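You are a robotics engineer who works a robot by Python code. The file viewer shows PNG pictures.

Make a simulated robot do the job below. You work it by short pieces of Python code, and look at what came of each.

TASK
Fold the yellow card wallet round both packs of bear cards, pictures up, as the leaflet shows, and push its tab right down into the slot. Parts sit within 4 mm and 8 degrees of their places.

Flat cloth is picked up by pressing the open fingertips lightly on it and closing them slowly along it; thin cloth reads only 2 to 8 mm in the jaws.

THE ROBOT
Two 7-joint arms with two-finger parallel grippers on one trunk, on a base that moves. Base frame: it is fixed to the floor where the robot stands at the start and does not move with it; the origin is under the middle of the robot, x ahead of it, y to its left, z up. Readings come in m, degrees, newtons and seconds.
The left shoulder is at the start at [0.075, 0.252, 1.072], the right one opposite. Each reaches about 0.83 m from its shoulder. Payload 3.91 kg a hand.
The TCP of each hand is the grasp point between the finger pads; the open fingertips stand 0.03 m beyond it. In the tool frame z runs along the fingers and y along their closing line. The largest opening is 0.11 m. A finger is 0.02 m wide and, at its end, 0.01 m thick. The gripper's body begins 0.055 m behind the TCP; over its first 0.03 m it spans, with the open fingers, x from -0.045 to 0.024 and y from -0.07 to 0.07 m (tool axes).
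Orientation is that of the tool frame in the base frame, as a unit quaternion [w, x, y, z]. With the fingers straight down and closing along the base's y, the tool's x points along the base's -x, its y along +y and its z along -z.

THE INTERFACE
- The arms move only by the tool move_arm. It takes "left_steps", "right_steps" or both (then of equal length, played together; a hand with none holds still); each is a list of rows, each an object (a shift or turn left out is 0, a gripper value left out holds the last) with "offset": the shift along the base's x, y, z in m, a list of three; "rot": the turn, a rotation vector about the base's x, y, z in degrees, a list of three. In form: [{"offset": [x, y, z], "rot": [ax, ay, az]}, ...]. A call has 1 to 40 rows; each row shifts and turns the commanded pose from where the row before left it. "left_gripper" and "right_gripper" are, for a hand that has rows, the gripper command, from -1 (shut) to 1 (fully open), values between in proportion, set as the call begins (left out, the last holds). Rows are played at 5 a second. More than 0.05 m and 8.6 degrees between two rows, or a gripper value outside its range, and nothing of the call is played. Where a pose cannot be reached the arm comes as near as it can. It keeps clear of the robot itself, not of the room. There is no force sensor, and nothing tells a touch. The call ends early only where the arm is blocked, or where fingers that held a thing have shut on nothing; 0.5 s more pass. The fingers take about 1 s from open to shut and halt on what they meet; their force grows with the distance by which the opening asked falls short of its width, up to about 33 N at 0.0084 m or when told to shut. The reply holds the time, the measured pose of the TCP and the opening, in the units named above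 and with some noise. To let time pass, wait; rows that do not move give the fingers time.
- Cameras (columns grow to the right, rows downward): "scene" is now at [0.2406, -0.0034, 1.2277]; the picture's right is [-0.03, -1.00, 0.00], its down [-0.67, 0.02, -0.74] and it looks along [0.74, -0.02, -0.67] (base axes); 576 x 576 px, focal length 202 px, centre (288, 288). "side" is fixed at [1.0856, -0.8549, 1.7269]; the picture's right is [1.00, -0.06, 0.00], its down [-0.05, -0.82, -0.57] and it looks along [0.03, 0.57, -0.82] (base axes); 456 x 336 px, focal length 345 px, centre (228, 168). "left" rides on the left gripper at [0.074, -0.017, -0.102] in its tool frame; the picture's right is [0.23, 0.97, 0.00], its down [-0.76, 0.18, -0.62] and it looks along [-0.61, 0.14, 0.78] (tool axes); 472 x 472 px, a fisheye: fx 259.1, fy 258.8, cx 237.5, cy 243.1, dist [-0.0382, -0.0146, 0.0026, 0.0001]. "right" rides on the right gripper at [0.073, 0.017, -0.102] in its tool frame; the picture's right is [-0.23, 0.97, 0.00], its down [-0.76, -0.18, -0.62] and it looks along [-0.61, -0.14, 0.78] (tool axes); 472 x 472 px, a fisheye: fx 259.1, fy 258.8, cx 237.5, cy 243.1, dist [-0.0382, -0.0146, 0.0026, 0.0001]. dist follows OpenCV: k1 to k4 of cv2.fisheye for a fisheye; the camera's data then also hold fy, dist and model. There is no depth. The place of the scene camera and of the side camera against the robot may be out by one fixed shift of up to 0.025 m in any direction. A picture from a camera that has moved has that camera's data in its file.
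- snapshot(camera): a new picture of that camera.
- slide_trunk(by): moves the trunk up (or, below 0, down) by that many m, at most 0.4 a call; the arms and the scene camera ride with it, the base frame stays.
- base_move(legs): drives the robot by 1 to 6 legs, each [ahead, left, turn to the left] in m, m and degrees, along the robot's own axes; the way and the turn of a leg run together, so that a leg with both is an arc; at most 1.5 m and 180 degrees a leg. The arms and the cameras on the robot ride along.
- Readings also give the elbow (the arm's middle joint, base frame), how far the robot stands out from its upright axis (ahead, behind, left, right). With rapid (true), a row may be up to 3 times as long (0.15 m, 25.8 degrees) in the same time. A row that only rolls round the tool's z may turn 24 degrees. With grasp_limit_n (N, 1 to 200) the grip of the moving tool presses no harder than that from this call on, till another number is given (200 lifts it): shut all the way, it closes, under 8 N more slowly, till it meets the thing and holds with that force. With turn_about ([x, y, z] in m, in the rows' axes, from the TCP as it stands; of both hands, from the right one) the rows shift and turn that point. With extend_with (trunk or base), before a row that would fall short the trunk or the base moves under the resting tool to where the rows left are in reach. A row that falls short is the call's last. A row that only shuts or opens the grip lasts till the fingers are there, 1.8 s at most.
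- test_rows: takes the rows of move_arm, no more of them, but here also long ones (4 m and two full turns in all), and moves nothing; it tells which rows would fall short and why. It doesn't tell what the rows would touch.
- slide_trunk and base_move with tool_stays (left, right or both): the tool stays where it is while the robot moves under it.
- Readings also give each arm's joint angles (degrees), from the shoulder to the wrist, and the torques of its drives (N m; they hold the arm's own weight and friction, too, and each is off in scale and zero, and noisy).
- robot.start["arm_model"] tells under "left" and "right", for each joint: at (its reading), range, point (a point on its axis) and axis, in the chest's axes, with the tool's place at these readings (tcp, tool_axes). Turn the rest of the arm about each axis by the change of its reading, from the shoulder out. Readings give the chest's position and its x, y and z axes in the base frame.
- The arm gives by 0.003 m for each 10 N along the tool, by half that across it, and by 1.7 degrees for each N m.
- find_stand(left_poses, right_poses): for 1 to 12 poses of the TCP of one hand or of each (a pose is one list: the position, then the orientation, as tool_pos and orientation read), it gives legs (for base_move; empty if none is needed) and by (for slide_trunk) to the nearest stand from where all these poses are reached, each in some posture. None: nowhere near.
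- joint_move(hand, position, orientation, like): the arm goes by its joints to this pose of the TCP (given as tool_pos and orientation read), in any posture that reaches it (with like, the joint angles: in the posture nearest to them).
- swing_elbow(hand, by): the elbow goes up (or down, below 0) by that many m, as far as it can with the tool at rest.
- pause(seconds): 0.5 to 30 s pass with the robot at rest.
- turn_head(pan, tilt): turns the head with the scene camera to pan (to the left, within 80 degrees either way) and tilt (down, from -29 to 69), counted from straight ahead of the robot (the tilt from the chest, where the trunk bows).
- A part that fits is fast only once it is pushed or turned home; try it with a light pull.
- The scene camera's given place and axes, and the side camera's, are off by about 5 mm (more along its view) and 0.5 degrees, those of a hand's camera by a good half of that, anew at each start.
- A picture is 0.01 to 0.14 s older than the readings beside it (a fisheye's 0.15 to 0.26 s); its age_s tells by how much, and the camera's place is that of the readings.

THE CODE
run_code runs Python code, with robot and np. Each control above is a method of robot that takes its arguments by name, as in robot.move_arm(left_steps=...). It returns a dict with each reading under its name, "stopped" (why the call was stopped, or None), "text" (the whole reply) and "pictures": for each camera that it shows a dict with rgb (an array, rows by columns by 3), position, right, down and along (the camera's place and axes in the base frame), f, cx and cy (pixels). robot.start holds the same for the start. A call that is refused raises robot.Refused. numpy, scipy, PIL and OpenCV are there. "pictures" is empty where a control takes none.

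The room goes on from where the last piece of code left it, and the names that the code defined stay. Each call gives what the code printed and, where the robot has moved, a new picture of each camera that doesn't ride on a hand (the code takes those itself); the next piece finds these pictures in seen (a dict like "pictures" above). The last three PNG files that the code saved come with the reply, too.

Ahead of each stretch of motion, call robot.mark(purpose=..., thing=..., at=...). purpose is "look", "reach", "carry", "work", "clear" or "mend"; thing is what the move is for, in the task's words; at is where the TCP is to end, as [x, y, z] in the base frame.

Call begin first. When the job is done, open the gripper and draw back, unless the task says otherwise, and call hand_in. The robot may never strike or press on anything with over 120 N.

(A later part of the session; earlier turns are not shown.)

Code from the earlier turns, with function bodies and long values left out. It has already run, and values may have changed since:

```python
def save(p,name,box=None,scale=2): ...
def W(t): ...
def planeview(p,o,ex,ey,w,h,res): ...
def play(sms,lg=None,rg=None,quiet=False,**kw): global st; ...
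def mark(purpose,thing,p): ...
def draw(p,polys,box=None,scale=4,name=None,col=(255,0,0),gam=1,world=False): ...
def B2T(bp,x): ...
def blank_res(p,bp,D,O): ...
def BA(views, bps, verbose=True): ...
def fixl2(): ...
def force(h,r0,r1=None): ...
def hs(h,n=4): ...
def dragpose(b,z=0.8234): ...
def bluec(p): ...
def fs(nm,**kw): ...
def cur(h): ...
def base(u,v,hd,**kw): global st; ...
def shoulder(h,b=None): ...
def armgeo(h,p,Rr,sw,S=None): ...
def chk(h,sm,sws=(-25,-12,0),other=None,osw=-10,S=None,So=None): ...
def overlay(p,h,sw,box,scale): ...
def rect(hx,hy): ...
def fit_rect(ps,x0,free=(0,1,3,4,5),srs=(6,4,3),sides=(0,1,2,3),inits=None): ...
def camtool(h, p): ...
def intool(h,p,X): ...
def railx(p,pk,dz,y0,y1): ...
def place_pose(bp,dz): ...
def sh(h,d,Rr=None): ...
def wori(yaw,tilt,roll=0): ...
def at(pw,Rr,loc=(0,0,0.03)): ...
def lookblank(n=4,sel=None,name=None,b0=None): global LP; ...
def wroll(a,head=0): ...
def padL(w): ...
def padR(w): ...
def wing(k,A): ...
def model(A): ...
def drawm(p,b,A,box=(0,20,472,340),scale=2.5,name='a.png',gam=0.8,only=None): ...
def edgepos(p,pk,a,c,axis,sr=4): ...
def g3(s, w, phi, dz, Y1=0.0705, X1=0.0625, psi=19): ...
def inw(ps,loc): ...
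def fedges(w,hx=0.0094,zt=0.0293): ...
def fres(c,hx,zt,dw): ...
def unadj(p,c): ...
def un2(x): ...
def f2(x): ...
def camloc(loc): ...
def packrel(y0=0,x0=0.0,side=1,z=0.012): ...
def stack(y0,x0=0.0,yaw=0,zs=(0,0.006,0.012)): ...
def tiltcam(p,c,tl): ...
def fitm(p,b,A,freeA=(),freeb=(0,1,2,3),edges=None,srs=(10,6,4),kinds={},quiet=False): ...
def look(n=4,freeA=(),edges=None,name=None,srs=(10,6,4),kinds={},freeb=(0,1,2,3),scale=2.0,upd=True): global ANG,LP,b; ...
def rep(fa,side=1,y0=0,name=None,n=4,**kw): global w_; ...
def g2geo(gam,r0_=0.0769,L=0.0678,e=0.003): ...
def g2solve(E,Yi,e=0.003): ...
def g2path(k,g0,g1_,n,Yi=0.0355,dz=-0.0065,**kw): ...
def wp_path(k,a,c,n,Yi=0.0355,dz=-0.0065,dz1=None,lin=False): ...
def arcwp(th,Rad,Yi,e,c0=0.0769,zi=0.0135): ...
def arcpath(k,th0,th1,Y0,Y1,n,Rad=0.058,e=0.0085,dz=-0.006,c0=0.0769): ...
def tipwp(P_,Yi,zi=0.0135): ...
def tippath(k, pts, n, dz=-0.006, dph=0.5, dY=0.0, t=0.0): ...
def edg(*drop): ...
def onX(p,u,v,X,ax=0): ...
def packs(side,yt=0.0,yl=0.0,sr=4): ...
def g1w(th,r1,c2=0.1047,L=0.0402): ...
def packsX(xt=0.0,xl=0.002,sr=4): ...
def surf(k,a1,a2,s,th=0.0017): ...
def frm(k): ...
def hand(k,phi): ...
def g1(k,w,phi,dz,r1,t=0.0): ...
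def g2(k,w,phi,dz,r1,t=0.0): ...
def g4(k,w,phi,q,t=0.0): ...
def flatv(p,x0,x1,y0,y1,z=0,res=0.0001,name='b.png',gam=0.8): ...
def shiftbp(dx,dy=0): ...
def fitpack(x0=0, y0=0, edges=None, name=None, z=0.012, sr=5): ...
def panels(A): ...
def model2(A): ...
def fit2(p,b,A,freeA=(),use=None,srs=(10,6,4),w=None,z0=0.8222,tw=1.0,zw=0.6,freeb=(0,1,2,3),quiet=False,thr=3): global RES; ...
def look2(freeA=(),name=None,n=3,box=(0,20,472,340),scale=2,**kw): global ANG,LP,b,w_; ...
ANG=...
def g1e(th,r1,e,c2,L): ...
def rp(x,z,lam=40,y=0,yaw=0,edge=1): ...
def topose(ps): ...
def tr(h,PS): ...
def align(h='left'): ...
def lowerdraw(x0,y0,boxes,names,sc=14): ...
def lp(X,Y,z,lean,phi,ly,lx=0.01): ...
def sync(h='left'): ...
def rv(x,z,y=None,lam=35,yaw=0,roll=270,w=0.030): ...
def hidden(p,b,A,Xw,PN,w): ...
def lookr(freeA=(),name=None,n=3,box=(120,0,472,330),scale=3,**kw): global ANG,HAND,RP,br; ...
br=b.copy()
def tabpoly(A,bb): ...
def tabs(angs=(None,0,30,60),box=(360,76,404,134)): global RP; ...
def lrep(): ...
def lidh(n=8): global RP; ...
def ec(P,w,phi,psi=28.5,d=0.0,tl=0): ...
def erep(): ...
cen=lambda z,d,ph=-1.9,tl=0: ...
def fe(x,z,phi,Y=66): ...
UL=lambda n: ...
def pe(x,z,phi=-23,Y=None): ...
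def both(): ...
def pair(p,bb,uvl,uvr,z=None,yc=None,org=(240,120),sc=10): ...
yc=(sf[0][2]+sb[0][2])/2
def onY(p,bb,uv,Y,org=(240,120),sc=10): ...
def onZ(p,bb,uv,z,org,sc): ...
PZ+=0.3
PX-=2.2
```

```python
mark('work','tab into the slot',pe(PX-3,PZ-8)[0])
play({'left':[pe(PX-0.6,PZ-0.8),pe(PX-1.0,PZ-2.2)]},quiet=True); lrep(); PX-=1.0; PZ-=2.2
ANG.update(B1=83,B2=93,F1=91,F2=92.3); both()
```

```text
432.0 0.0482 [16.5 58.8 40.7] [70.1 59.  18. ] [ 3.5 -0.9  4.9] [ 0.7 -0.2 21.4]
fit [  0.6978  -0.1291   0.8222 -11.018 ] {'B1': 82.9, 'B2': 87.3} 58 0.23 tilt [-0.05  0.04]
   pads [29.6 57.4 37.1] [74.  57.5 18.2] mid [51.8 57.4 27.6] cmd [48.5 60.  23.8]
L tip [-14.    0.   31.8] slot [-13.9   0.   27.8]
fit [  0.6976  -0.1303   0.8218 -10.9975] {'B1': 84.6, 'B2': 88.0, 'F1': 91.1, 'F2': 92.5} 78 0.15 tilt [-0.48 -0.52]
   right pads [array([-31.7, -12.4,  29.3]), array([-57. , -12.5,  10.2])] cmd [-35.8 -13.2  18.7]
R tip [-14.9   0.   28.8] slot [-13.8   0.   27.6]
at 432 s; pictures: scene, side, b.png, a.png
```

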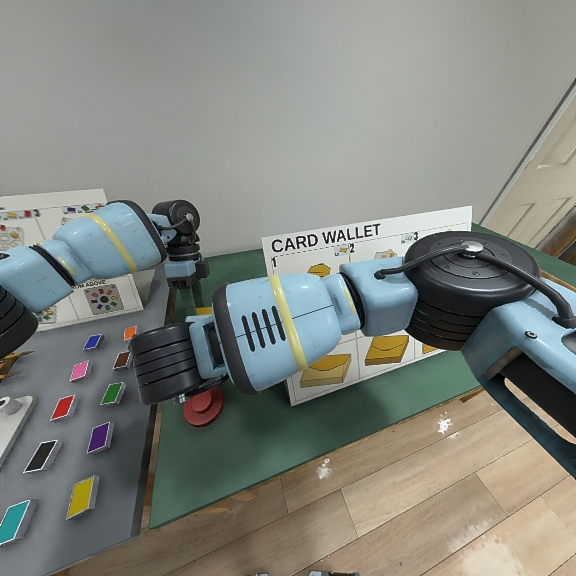

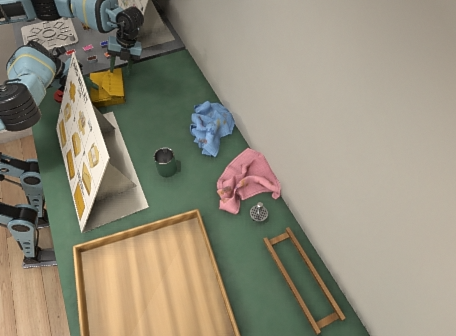

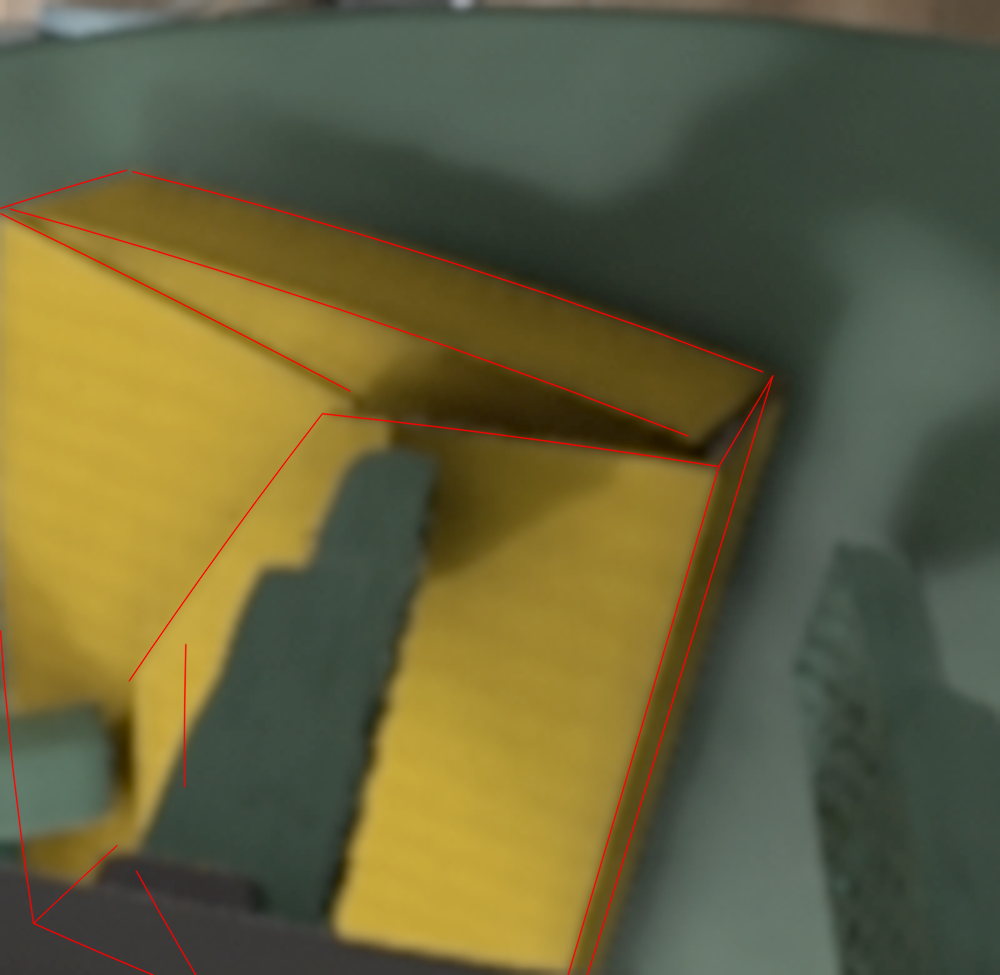

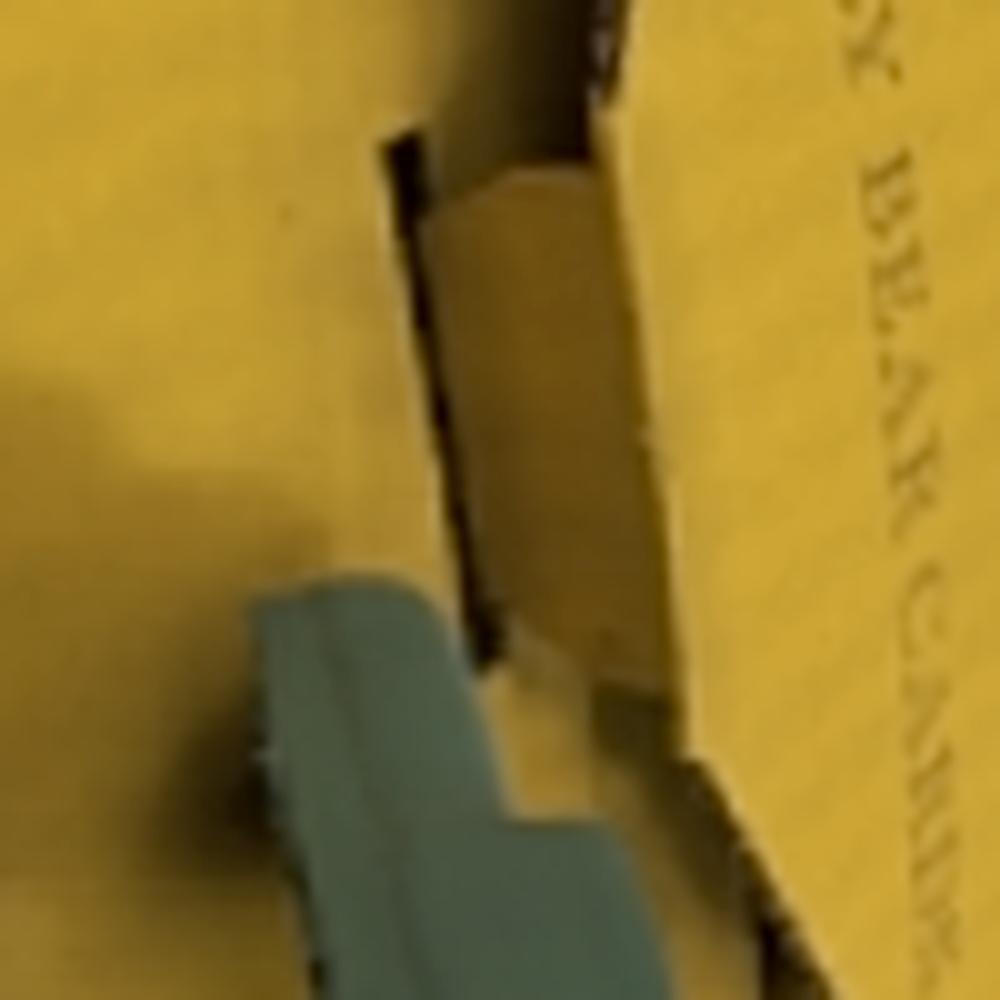

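```python
play({'left':[pe(PX-0.3,PZ+1.3)]},quiet=True); lrep(); PX-=0.3; PZ+=1.3
ANG.update(B1=84,B2=88,F1=91,F2=92.3); both()
```

```text
432.5 0.0482 [14.8 59.3 40.9] [68.4 59.5 18. ] [ 3.  -0.8  3.2] [ 0.6  0.5 20.6]
fit [  0.6969  -0.1294   0.8223 -10.924 ] {'B1': 85.3, 'B2': 84.5} 65 0.18 tilt [-0.04  0.01]
   pads [28.2 57.1 36.5] [72.5 57.  17.5] mid [50.3 57.1 27. ] cmd [48.2 60.  25.1]
L tip [-15.4   0.   32.6] slot [-13.9   0.   27.8]
fit [  0.6976  -0.1302   0.8219 -11.0198] {'B1': 85.9, 'B2': 86.8, 'F1': 91.1, 'F2': 92.5} 75 0.11 tilt [-0.46 -0.51]
   right pads [array([-31.7, -12.6,  29.3]), array([-57. , -12.7,  10.2])] cmd [-35.8 -13.2  18.7]
R tip [-15.6   0.   28.9] slot [-13.8   0.   27.6]
at 433 s; pictures: scene, side, b.png, a.png
```

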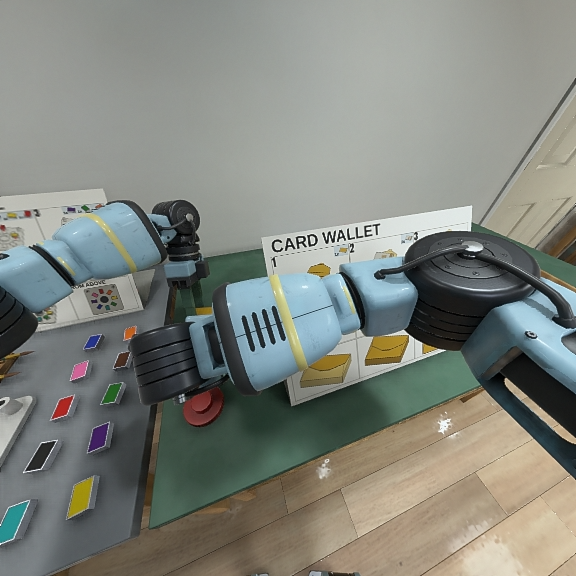

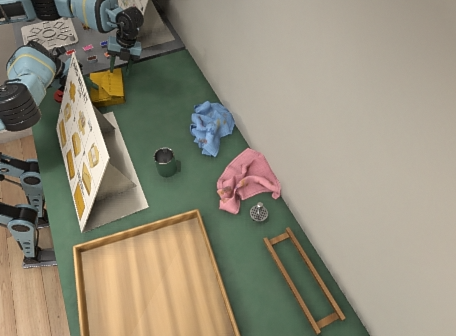

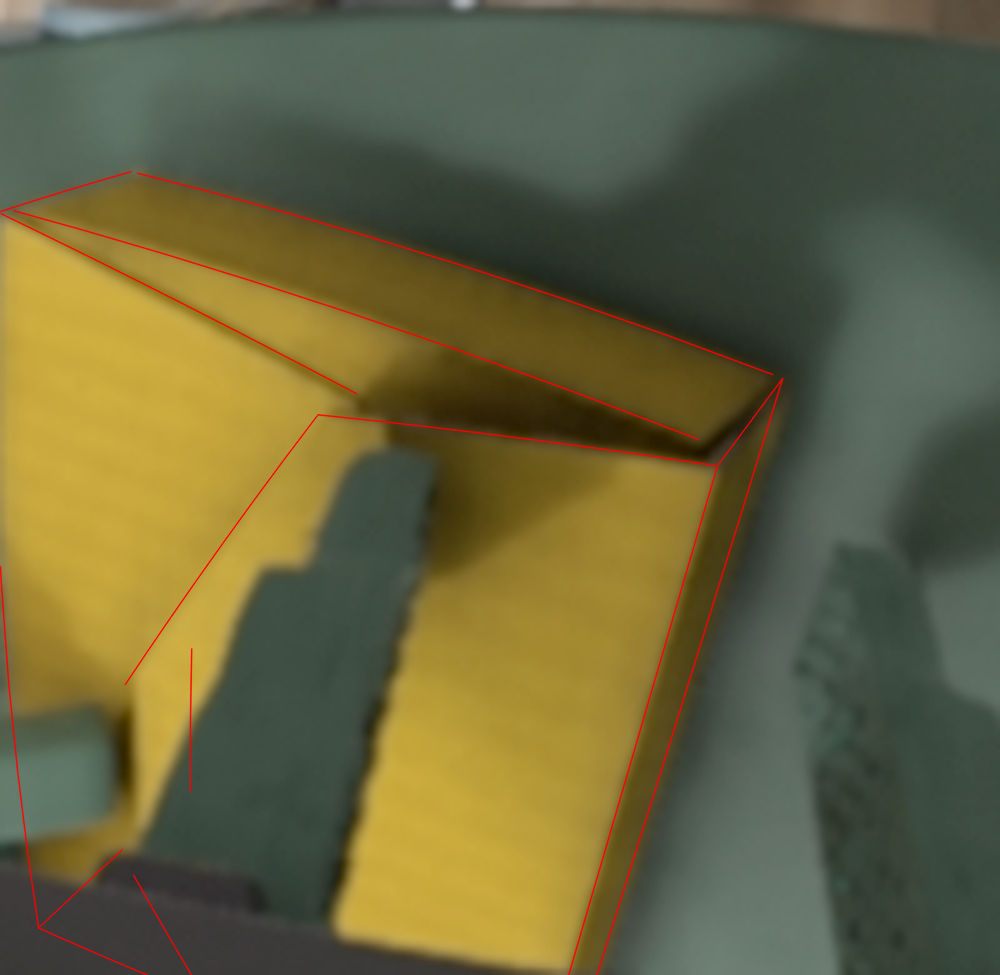

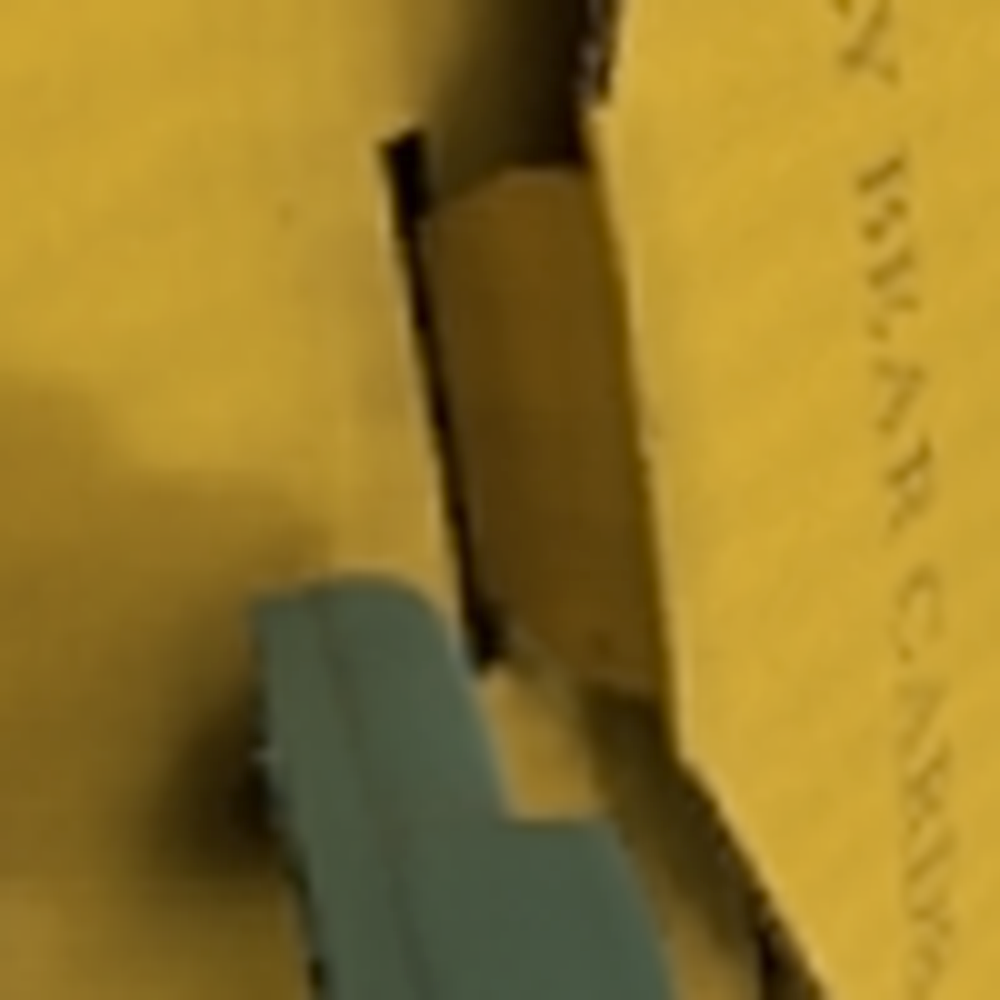

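```python
p=hs('right',24)
for k in('position','right','down','along'): p[k]=RP[k]
o=W(B2T(br,[-0.002,0.022,0.0277])); ex=W(B2T(br,[0,-1,0]))-W(B2T(br,[0,0,0])); ey=W(B2T(br,[-1,0,0]))-W(B2T(br,[0,0,0]))
im=planeview(p,o,ex,ey,0.044,0.018,0.00004); save(255*(im/255.)**0.6,'a.png',None,1)
g=im.astype(float)[...,0]
for Y in(15,5,0,-5,-15):
    c=int((22-Y)/0.04); pr_=g[:,c-15:c+15].mean(1); print(Y,' '.join('%d'%pr_[int((-2-x)/0.04)] for x in np.arange(-16.5,-10.9,0.25)))
print(np.arange(-16.5,-10.9,0.25))
print(pair(RP,br,(420,230),(482,600),yc=yc))
```

```text
15 164 162 156 142 120 93 65 38 21 12 7 4 5 6 8 13 19 27 35 44 49 51 50
5 150 145 133 113 92 73 56 41 32 29 29 35 43 51 58 63 65 65 65 66 67 69 69
0 154 148 139 121 100 78 55 32 21 17 21 30 40 48 54 58 60 60 61 61 62 63 63
-5 166 164 154 131 105 78 55 37 30 27 29 36 43 50 56 60 61 61 61 61 61 61 62
-15 72 74 73 66 57 48 38 28 20 14 10 8 9 11 14 19 24 30 37 46 53 59 63
[-16.5  -16.25 -16.   -15.75 -15.5  -15.25 -15.   -14.75 -14.5  -14.25 -14.   -13.75 -13.5  -13.25 -13.   -12.75 -12.5  -12.25 -12.   -11.75 -11.5
 -11.25 -11.  ]
(array([-13.77,  11.86,  28.02]), np.float64(0.02))
at 433 s; pictures: a.png
```

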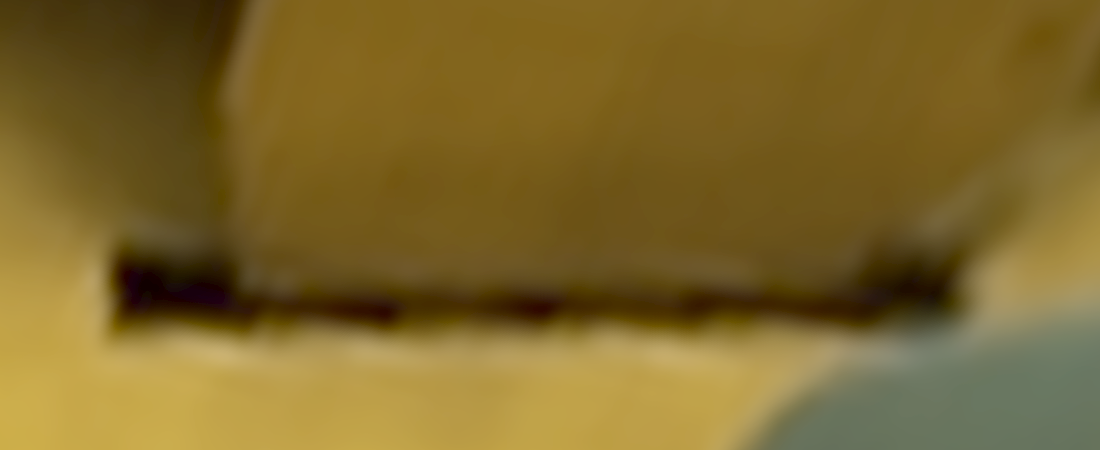

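```python
play({'left':[pe(PX+1.2,PZ+1.2)]},quiet=True); lrep(); PX+=1.2; PZ+=1.2
ANG.update(B1=85,B2=87,F1=91,F2=92.3); both()
```

```text
433.0 0.0484 [15.8 59.8 41.2] [69.6 60.  18.3] [ 2.  -0.2  2. ] [ 2.1  0.3 19.4]
fit [  0.7008  -0.1281   0.8225 -11.2141] {'B1': 87.2, 'B2': 85.4} 66 0.2 tilt [ 0.  -0.1]
   pads [26.8 57.  36.3] [71.4 57.2 17.5] mid [49.1 57.1 26.9] cmd [49.4 60.  26.3]
L tip [-16.3   0.   29.1] slot [-13.9   0.   27.8]
fit [  0.6976  -0.13     0.8219 -11.0862] {'B1': 85.5, 'B2': 86.7, 'F1': 91.2, 'F2': 92.4} 76 0.14 tilt [-0.42 -0.48]
   right pads [array([-31.6, -12.8,  29.3]), array([-57. , -12.9,  10.2])] cmd [-35.8 -13.2  18.7]
R tip [-15.4   0.   29.4] slot [-13.8   0.   27.6]
at 433 s; pictures: scene, side, b.png, a.png
```

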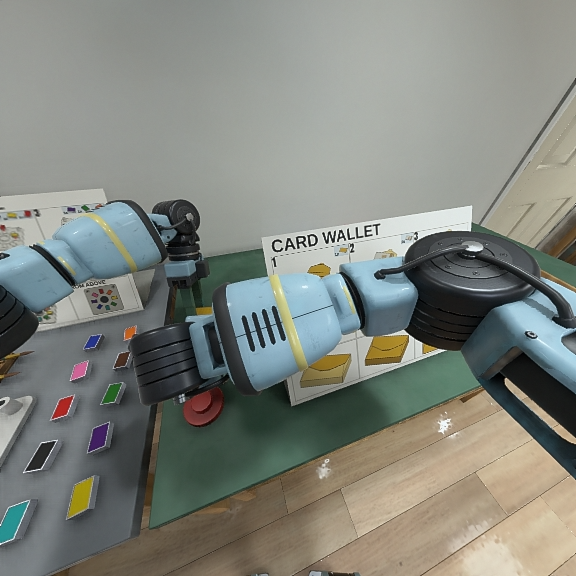

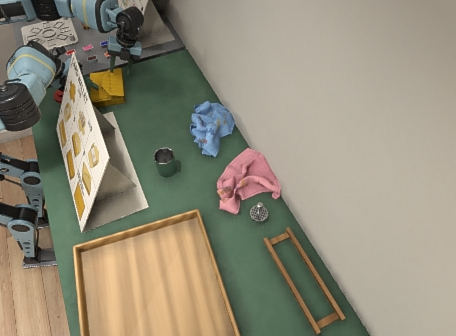

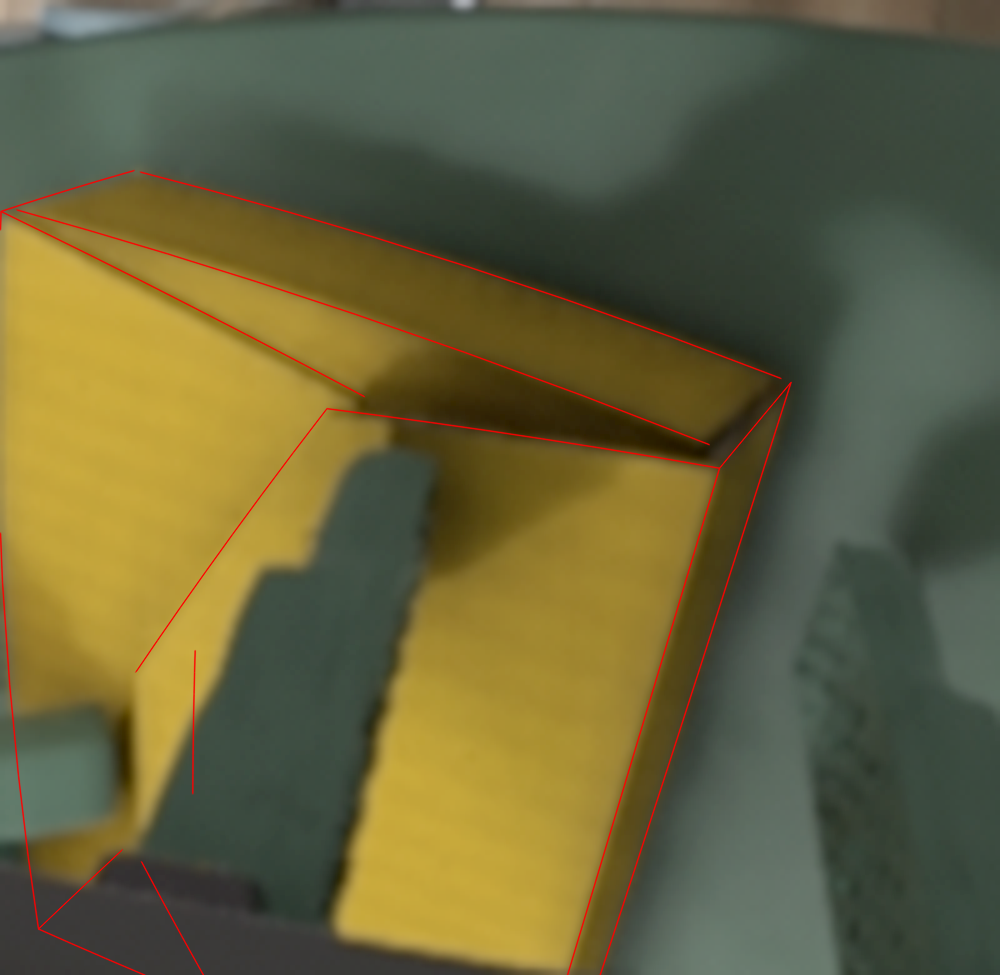

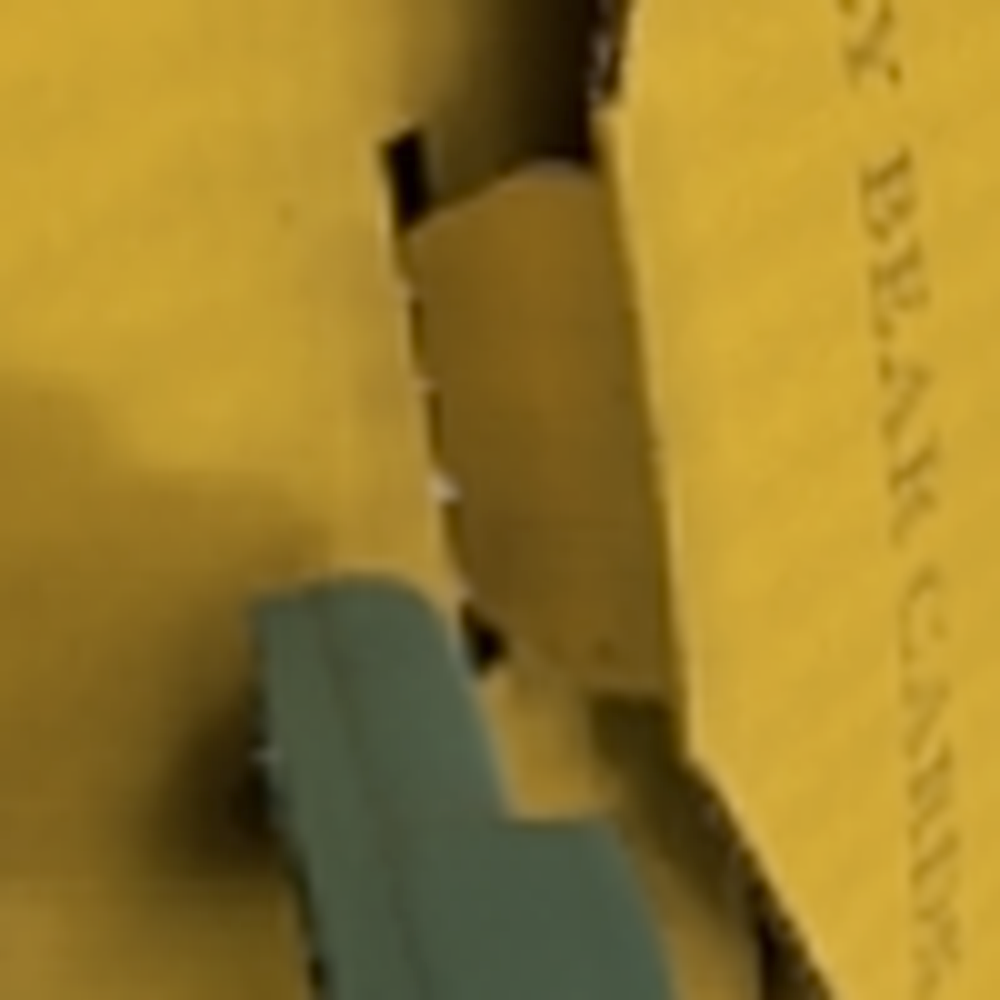

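```python
print(pair(RP,br,(408,238),(468,603),yc=yc))
play({'left':[pe(PX+1.1,PZ-0.1)]},quiet=True); lrep(); PX+=1.1; PZ-=0.1
def slotv():
    p=hs('right',12)
    for k in('position','right','down','along'): p[k]=RP[k]
    draw(p,[],(240,120,340,220),10,'a.png',gam=0.8)
    im=planeview(p,o,ex,ey,0.044,0.018,0.00004); g=im.astype(float)[...,0]; pr_=g[:,330:800].mean(1)
    print(' '.join('%.2f:%d'%(x,pr_[int((-2-x)/0.04)]) for x in np.arange(-16.5,-12.4,0.25)))
slotv()
```

```text
(array([-14.97,  11.62,  28.19]), np.float64(0.07))
433.7 0.0484 [17.4 59.8 41.2] [71.1 59.7 18.3] [2.5 0.1 2.2] [ 1.6  0.2 20.2]
-16.50:155 -16.25:152 -16.00:146 -15.75:135 -15.50:122 -15.25:110 -15.00:100 -14.75:93 -14.50:91 -14.25:92 -14.00:92 -13.75:93 -13.50:93 -13.25:94 -13.00:94 -12.75:94 -12.50:95
at 434 s; pictures: scene, side, a.png
```

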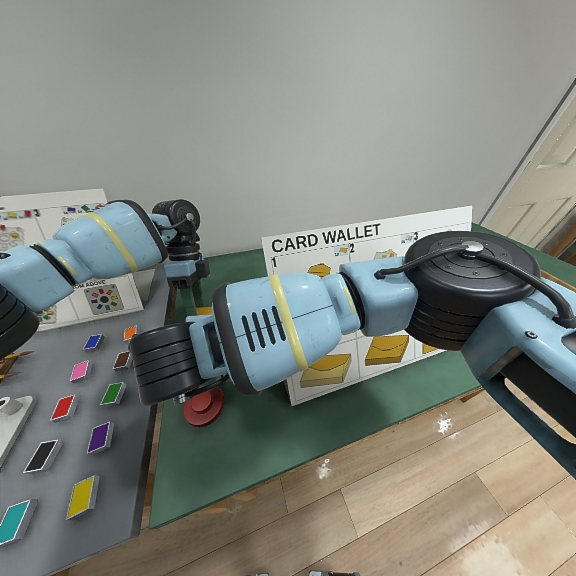

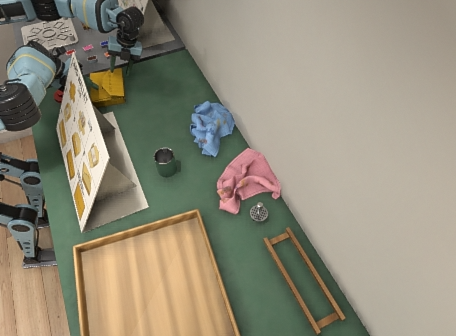

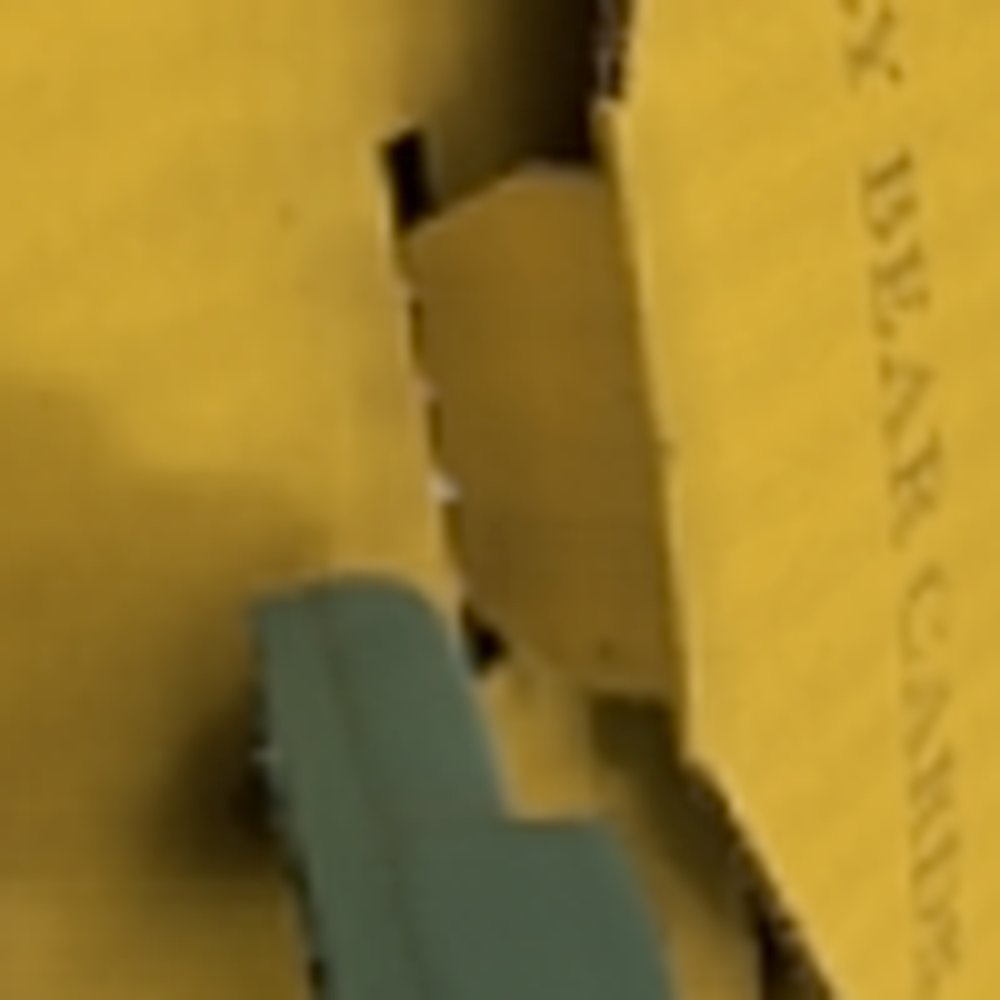

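```python
play({'left':[pe(PX+0.8,PZ-0.4),pe(PX+0.8,PZ-1.6)]},quiet=True); lrep(); PX+=0.8; PZ-=1.6
slotv()
```

```text
434.3 0.0484 [18.3 59.2 41.3] [72.  59.1 18.4] [ 1.9 -1.3  2.6] [ 0.8  0.1 20.8]
-16.50:163 -16.25:161 -16.00:155 -15.75:143 -15.50:129 -15.25:114 -15.00:101 -14.75:89 -14.50:84 -14.25:81 -14.00:79 -13.75:79 -13.50:80 -13.25:80 -13.00:81 -12.75:82 -12.50:82
at 434 s; pictures: scene, side, a.png
```

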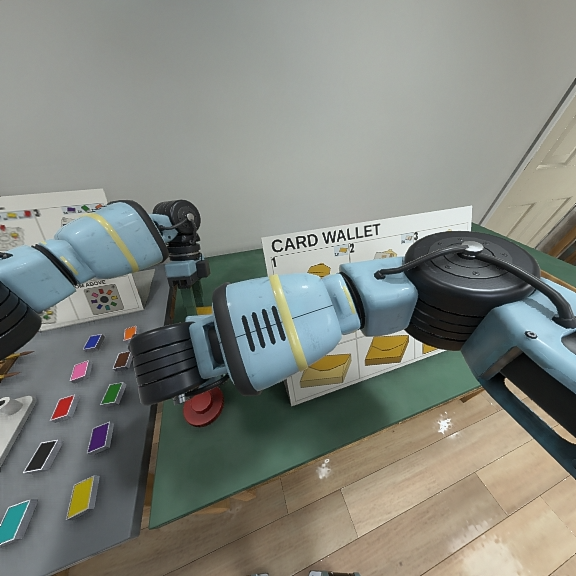

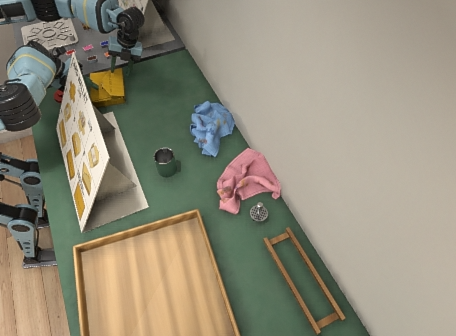

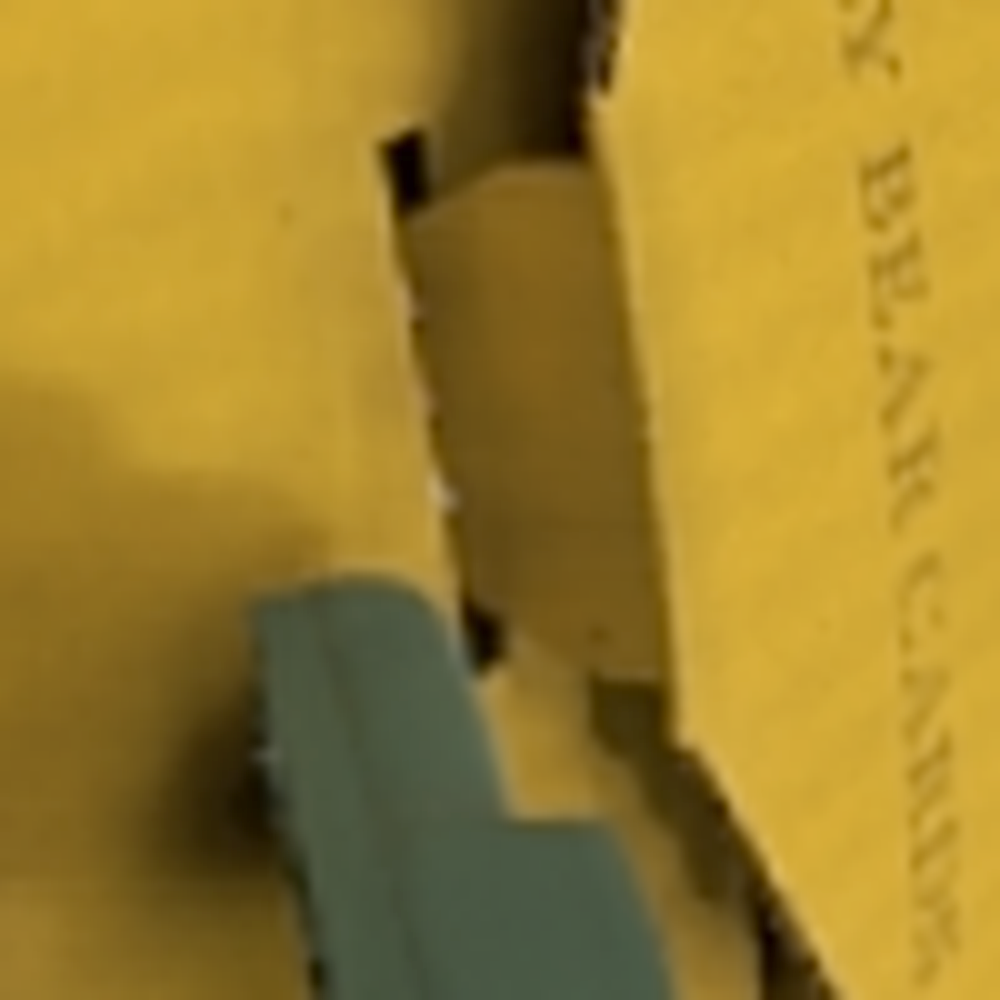

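```python
play({'left':[pe(PX-0.3,PZ-1.2),pe(PX-1.5,PZ-2.6),pe(PX-3.0,PZ-4.0)]},quiet=True); lrep(); PX-=3.0; PZ-=4.0
ANG.update(B1=85,B2=95,F1=91,F2=92.4); both()
```

```text
435.4 0.0484 [16.3 60.  35.2] [70.1 60.1 12.3] [ 3.8 -0.5  4.2] [ 0.9 -0.4 20.5]
fit [  0.6969  -0.1292   0.8219 -10.7859] {'B1': 82.0, 'B2': 94.9} 65 0.34 tilt [0.02 0.17]
   pads [30.2 57.  33.1] [74.7 56.9 14. ] mid [52.4 57.  23.5] cmd [48.3 60.  20.6]
L tip [-12.9   0.   23.1] slot [-13.9   0.   27.7]
fit [  0.6977  -0.13     0.8219 -11.1778] {'B1': 85.4, 'B2': 95.4, 'F1': 91.2, 'F2': 98.1} 71 0.12 tilt [-0.29 -0.42]
   right pads [array([-31.6, -13. ,  29.2]), array([-57. , -13.1,  10.2])] cmd [-35.8 -13.2  18.7]
R tip [-14.    0.   18.3] slot [-14.2   0.   23.4]
at 435 s; pictures: scene, side, b.png, a.png
```

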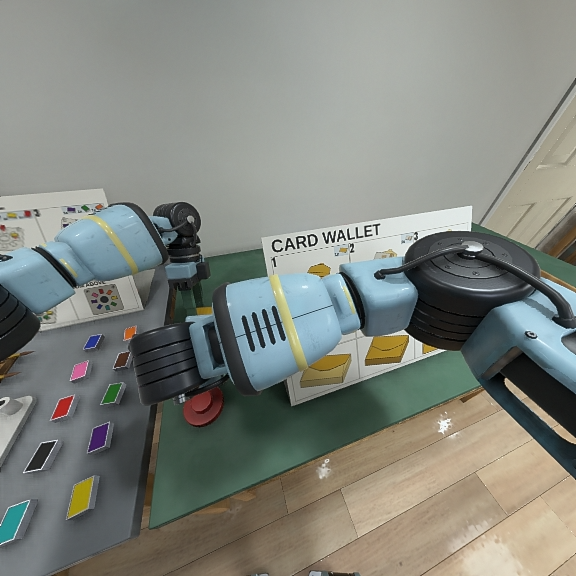

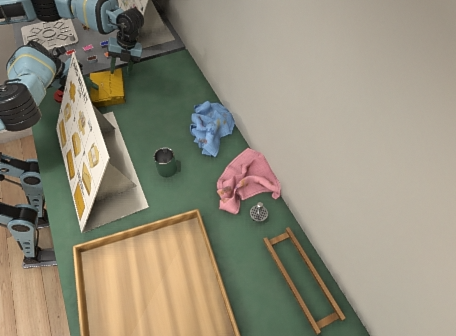

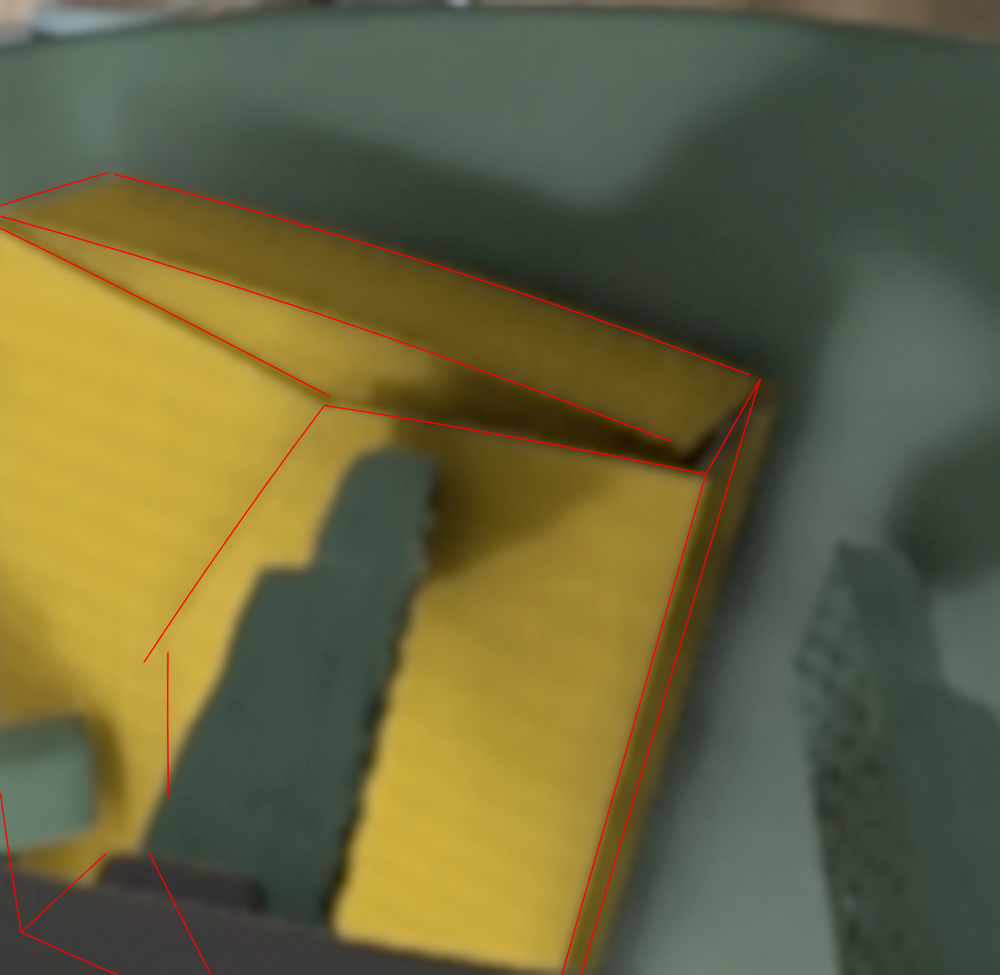

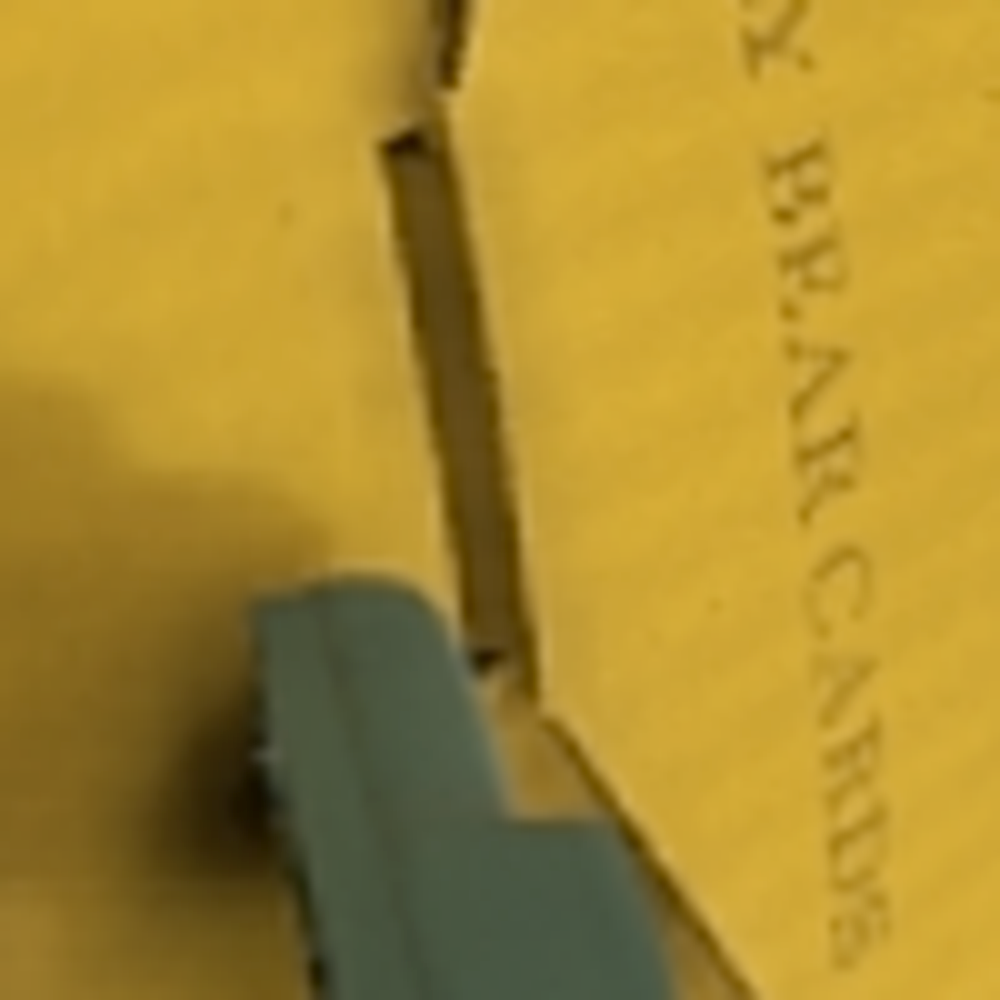

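```python
play({'left':[pe(PX-0.8,PZ-2.5),pe(PX-1.2,PZ-5.0),pe(PX-1.2,PZ-7.0)]},quiet=True); lrep(); PX-=1.2; PZ-=7.0
ANG.update(B1=86,B2=97,F1=91,F2=92.4)
p=hs('right',10); draw(p,[],(240,120,340,220),10,'a.png',gam=0.8); draw(p,[],(140,10,400,310),3.5,'b.png',gam=0.8)
```

```text
436.3 0.0486 [14.5 58.7 33.9] [68.3 58.7 10.7] [ 3.9  0.4 14.6] [ 1.3 -0.3 20.8]
at 436 s; pictures: scene, side, a.png, b.png
```

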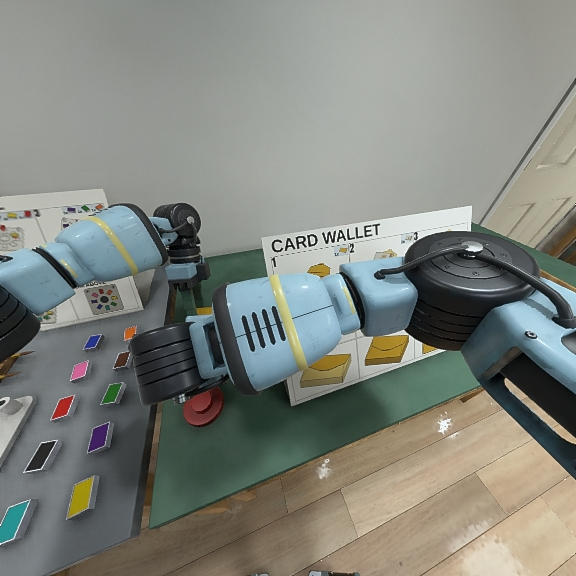

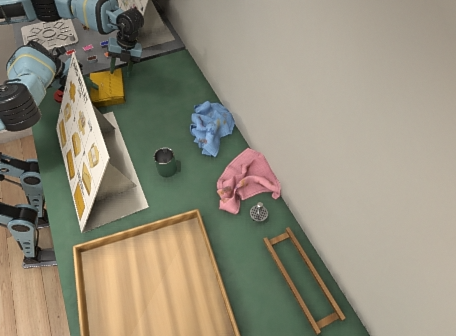

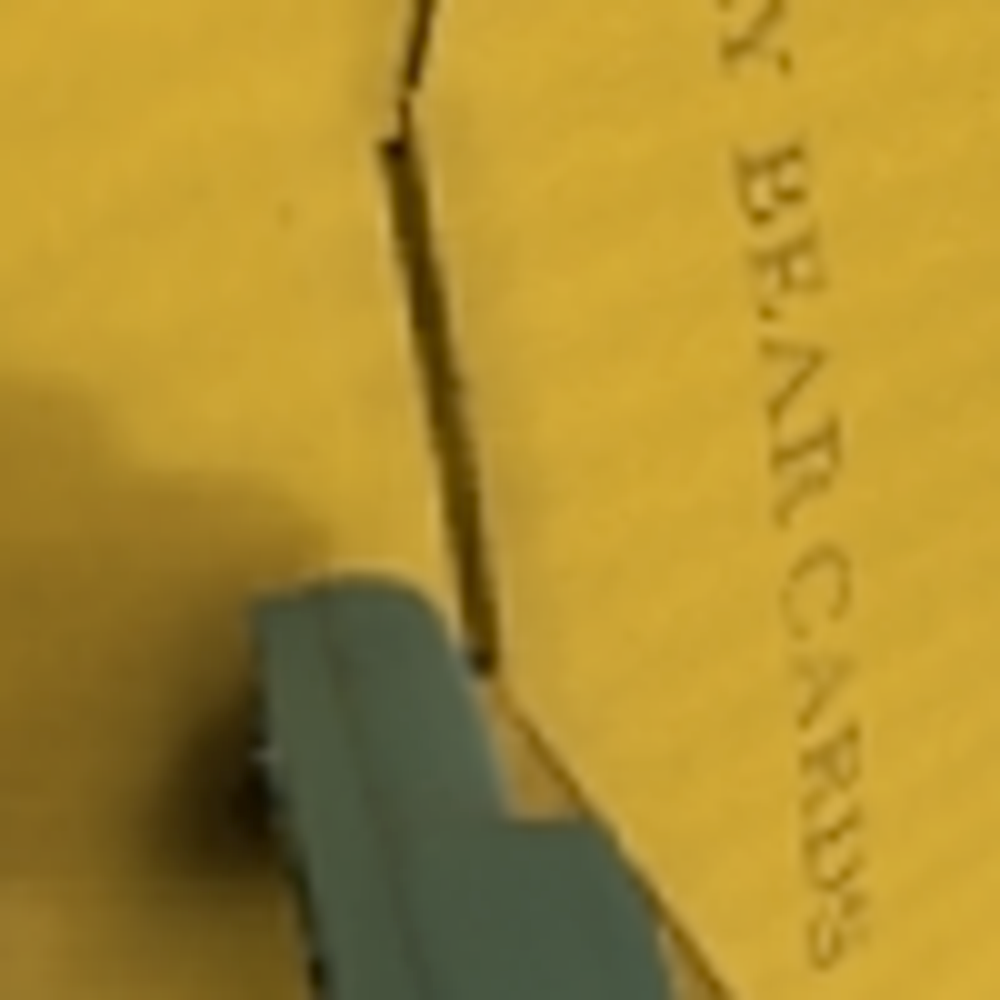

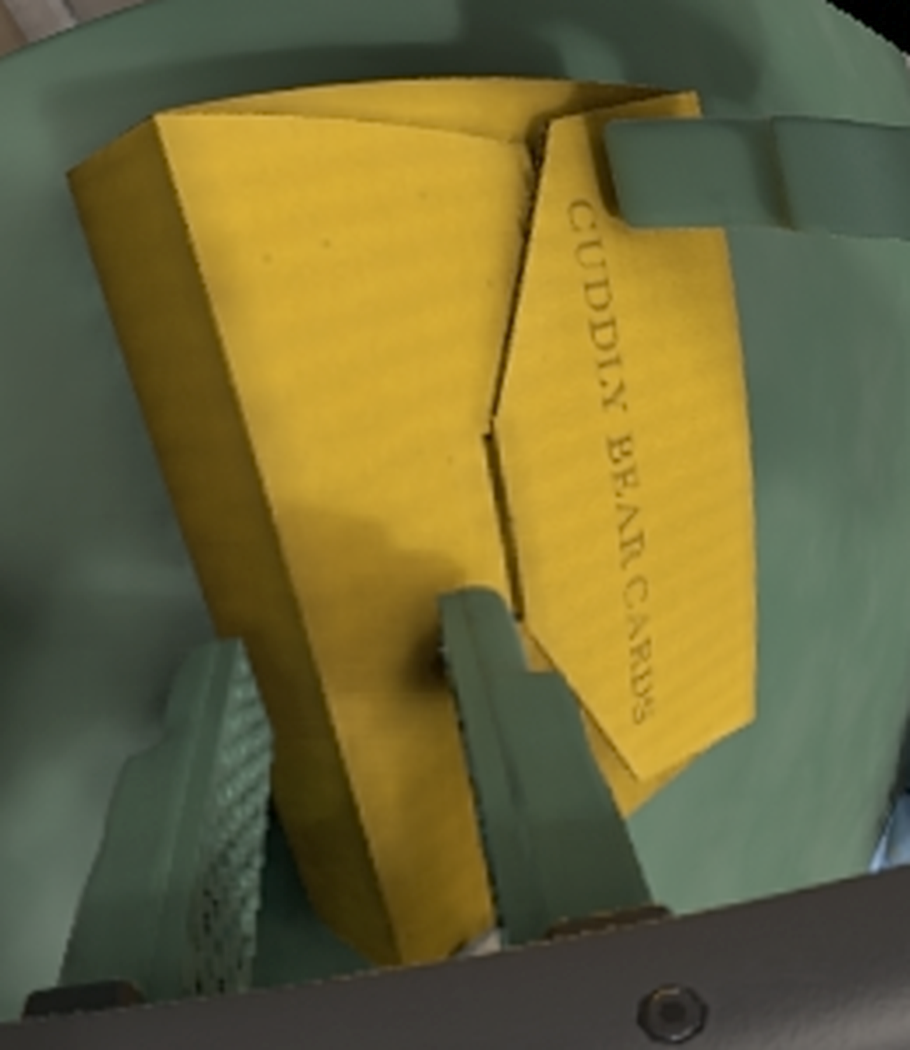

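```python
mark('clear','lid of the card wallet',pe(PX+1.5,PZ+9)[0])
play({'left':[pe(PX+0.7,PZ+4),pe(PX+1.5,PZ+7),pe(PX+1.5,PZ+9.0)]},quiet=True); lrep()
p=hs('right',10); draw(p,[],(240,120,340,220),10,'a.png',gam=0.8); draw(p,[],(140,10,400,310),3.5,'b.png',gam=0.8)
```

```text
437.3 0.0481 [16.4 59.6 36.6] [69.9 59.7 14. ] [ 3.  -1.3 -0.7] [ 1.1 -0.3 20. ]
at 437 s; pictures: scene, side, a.png, b.png
```

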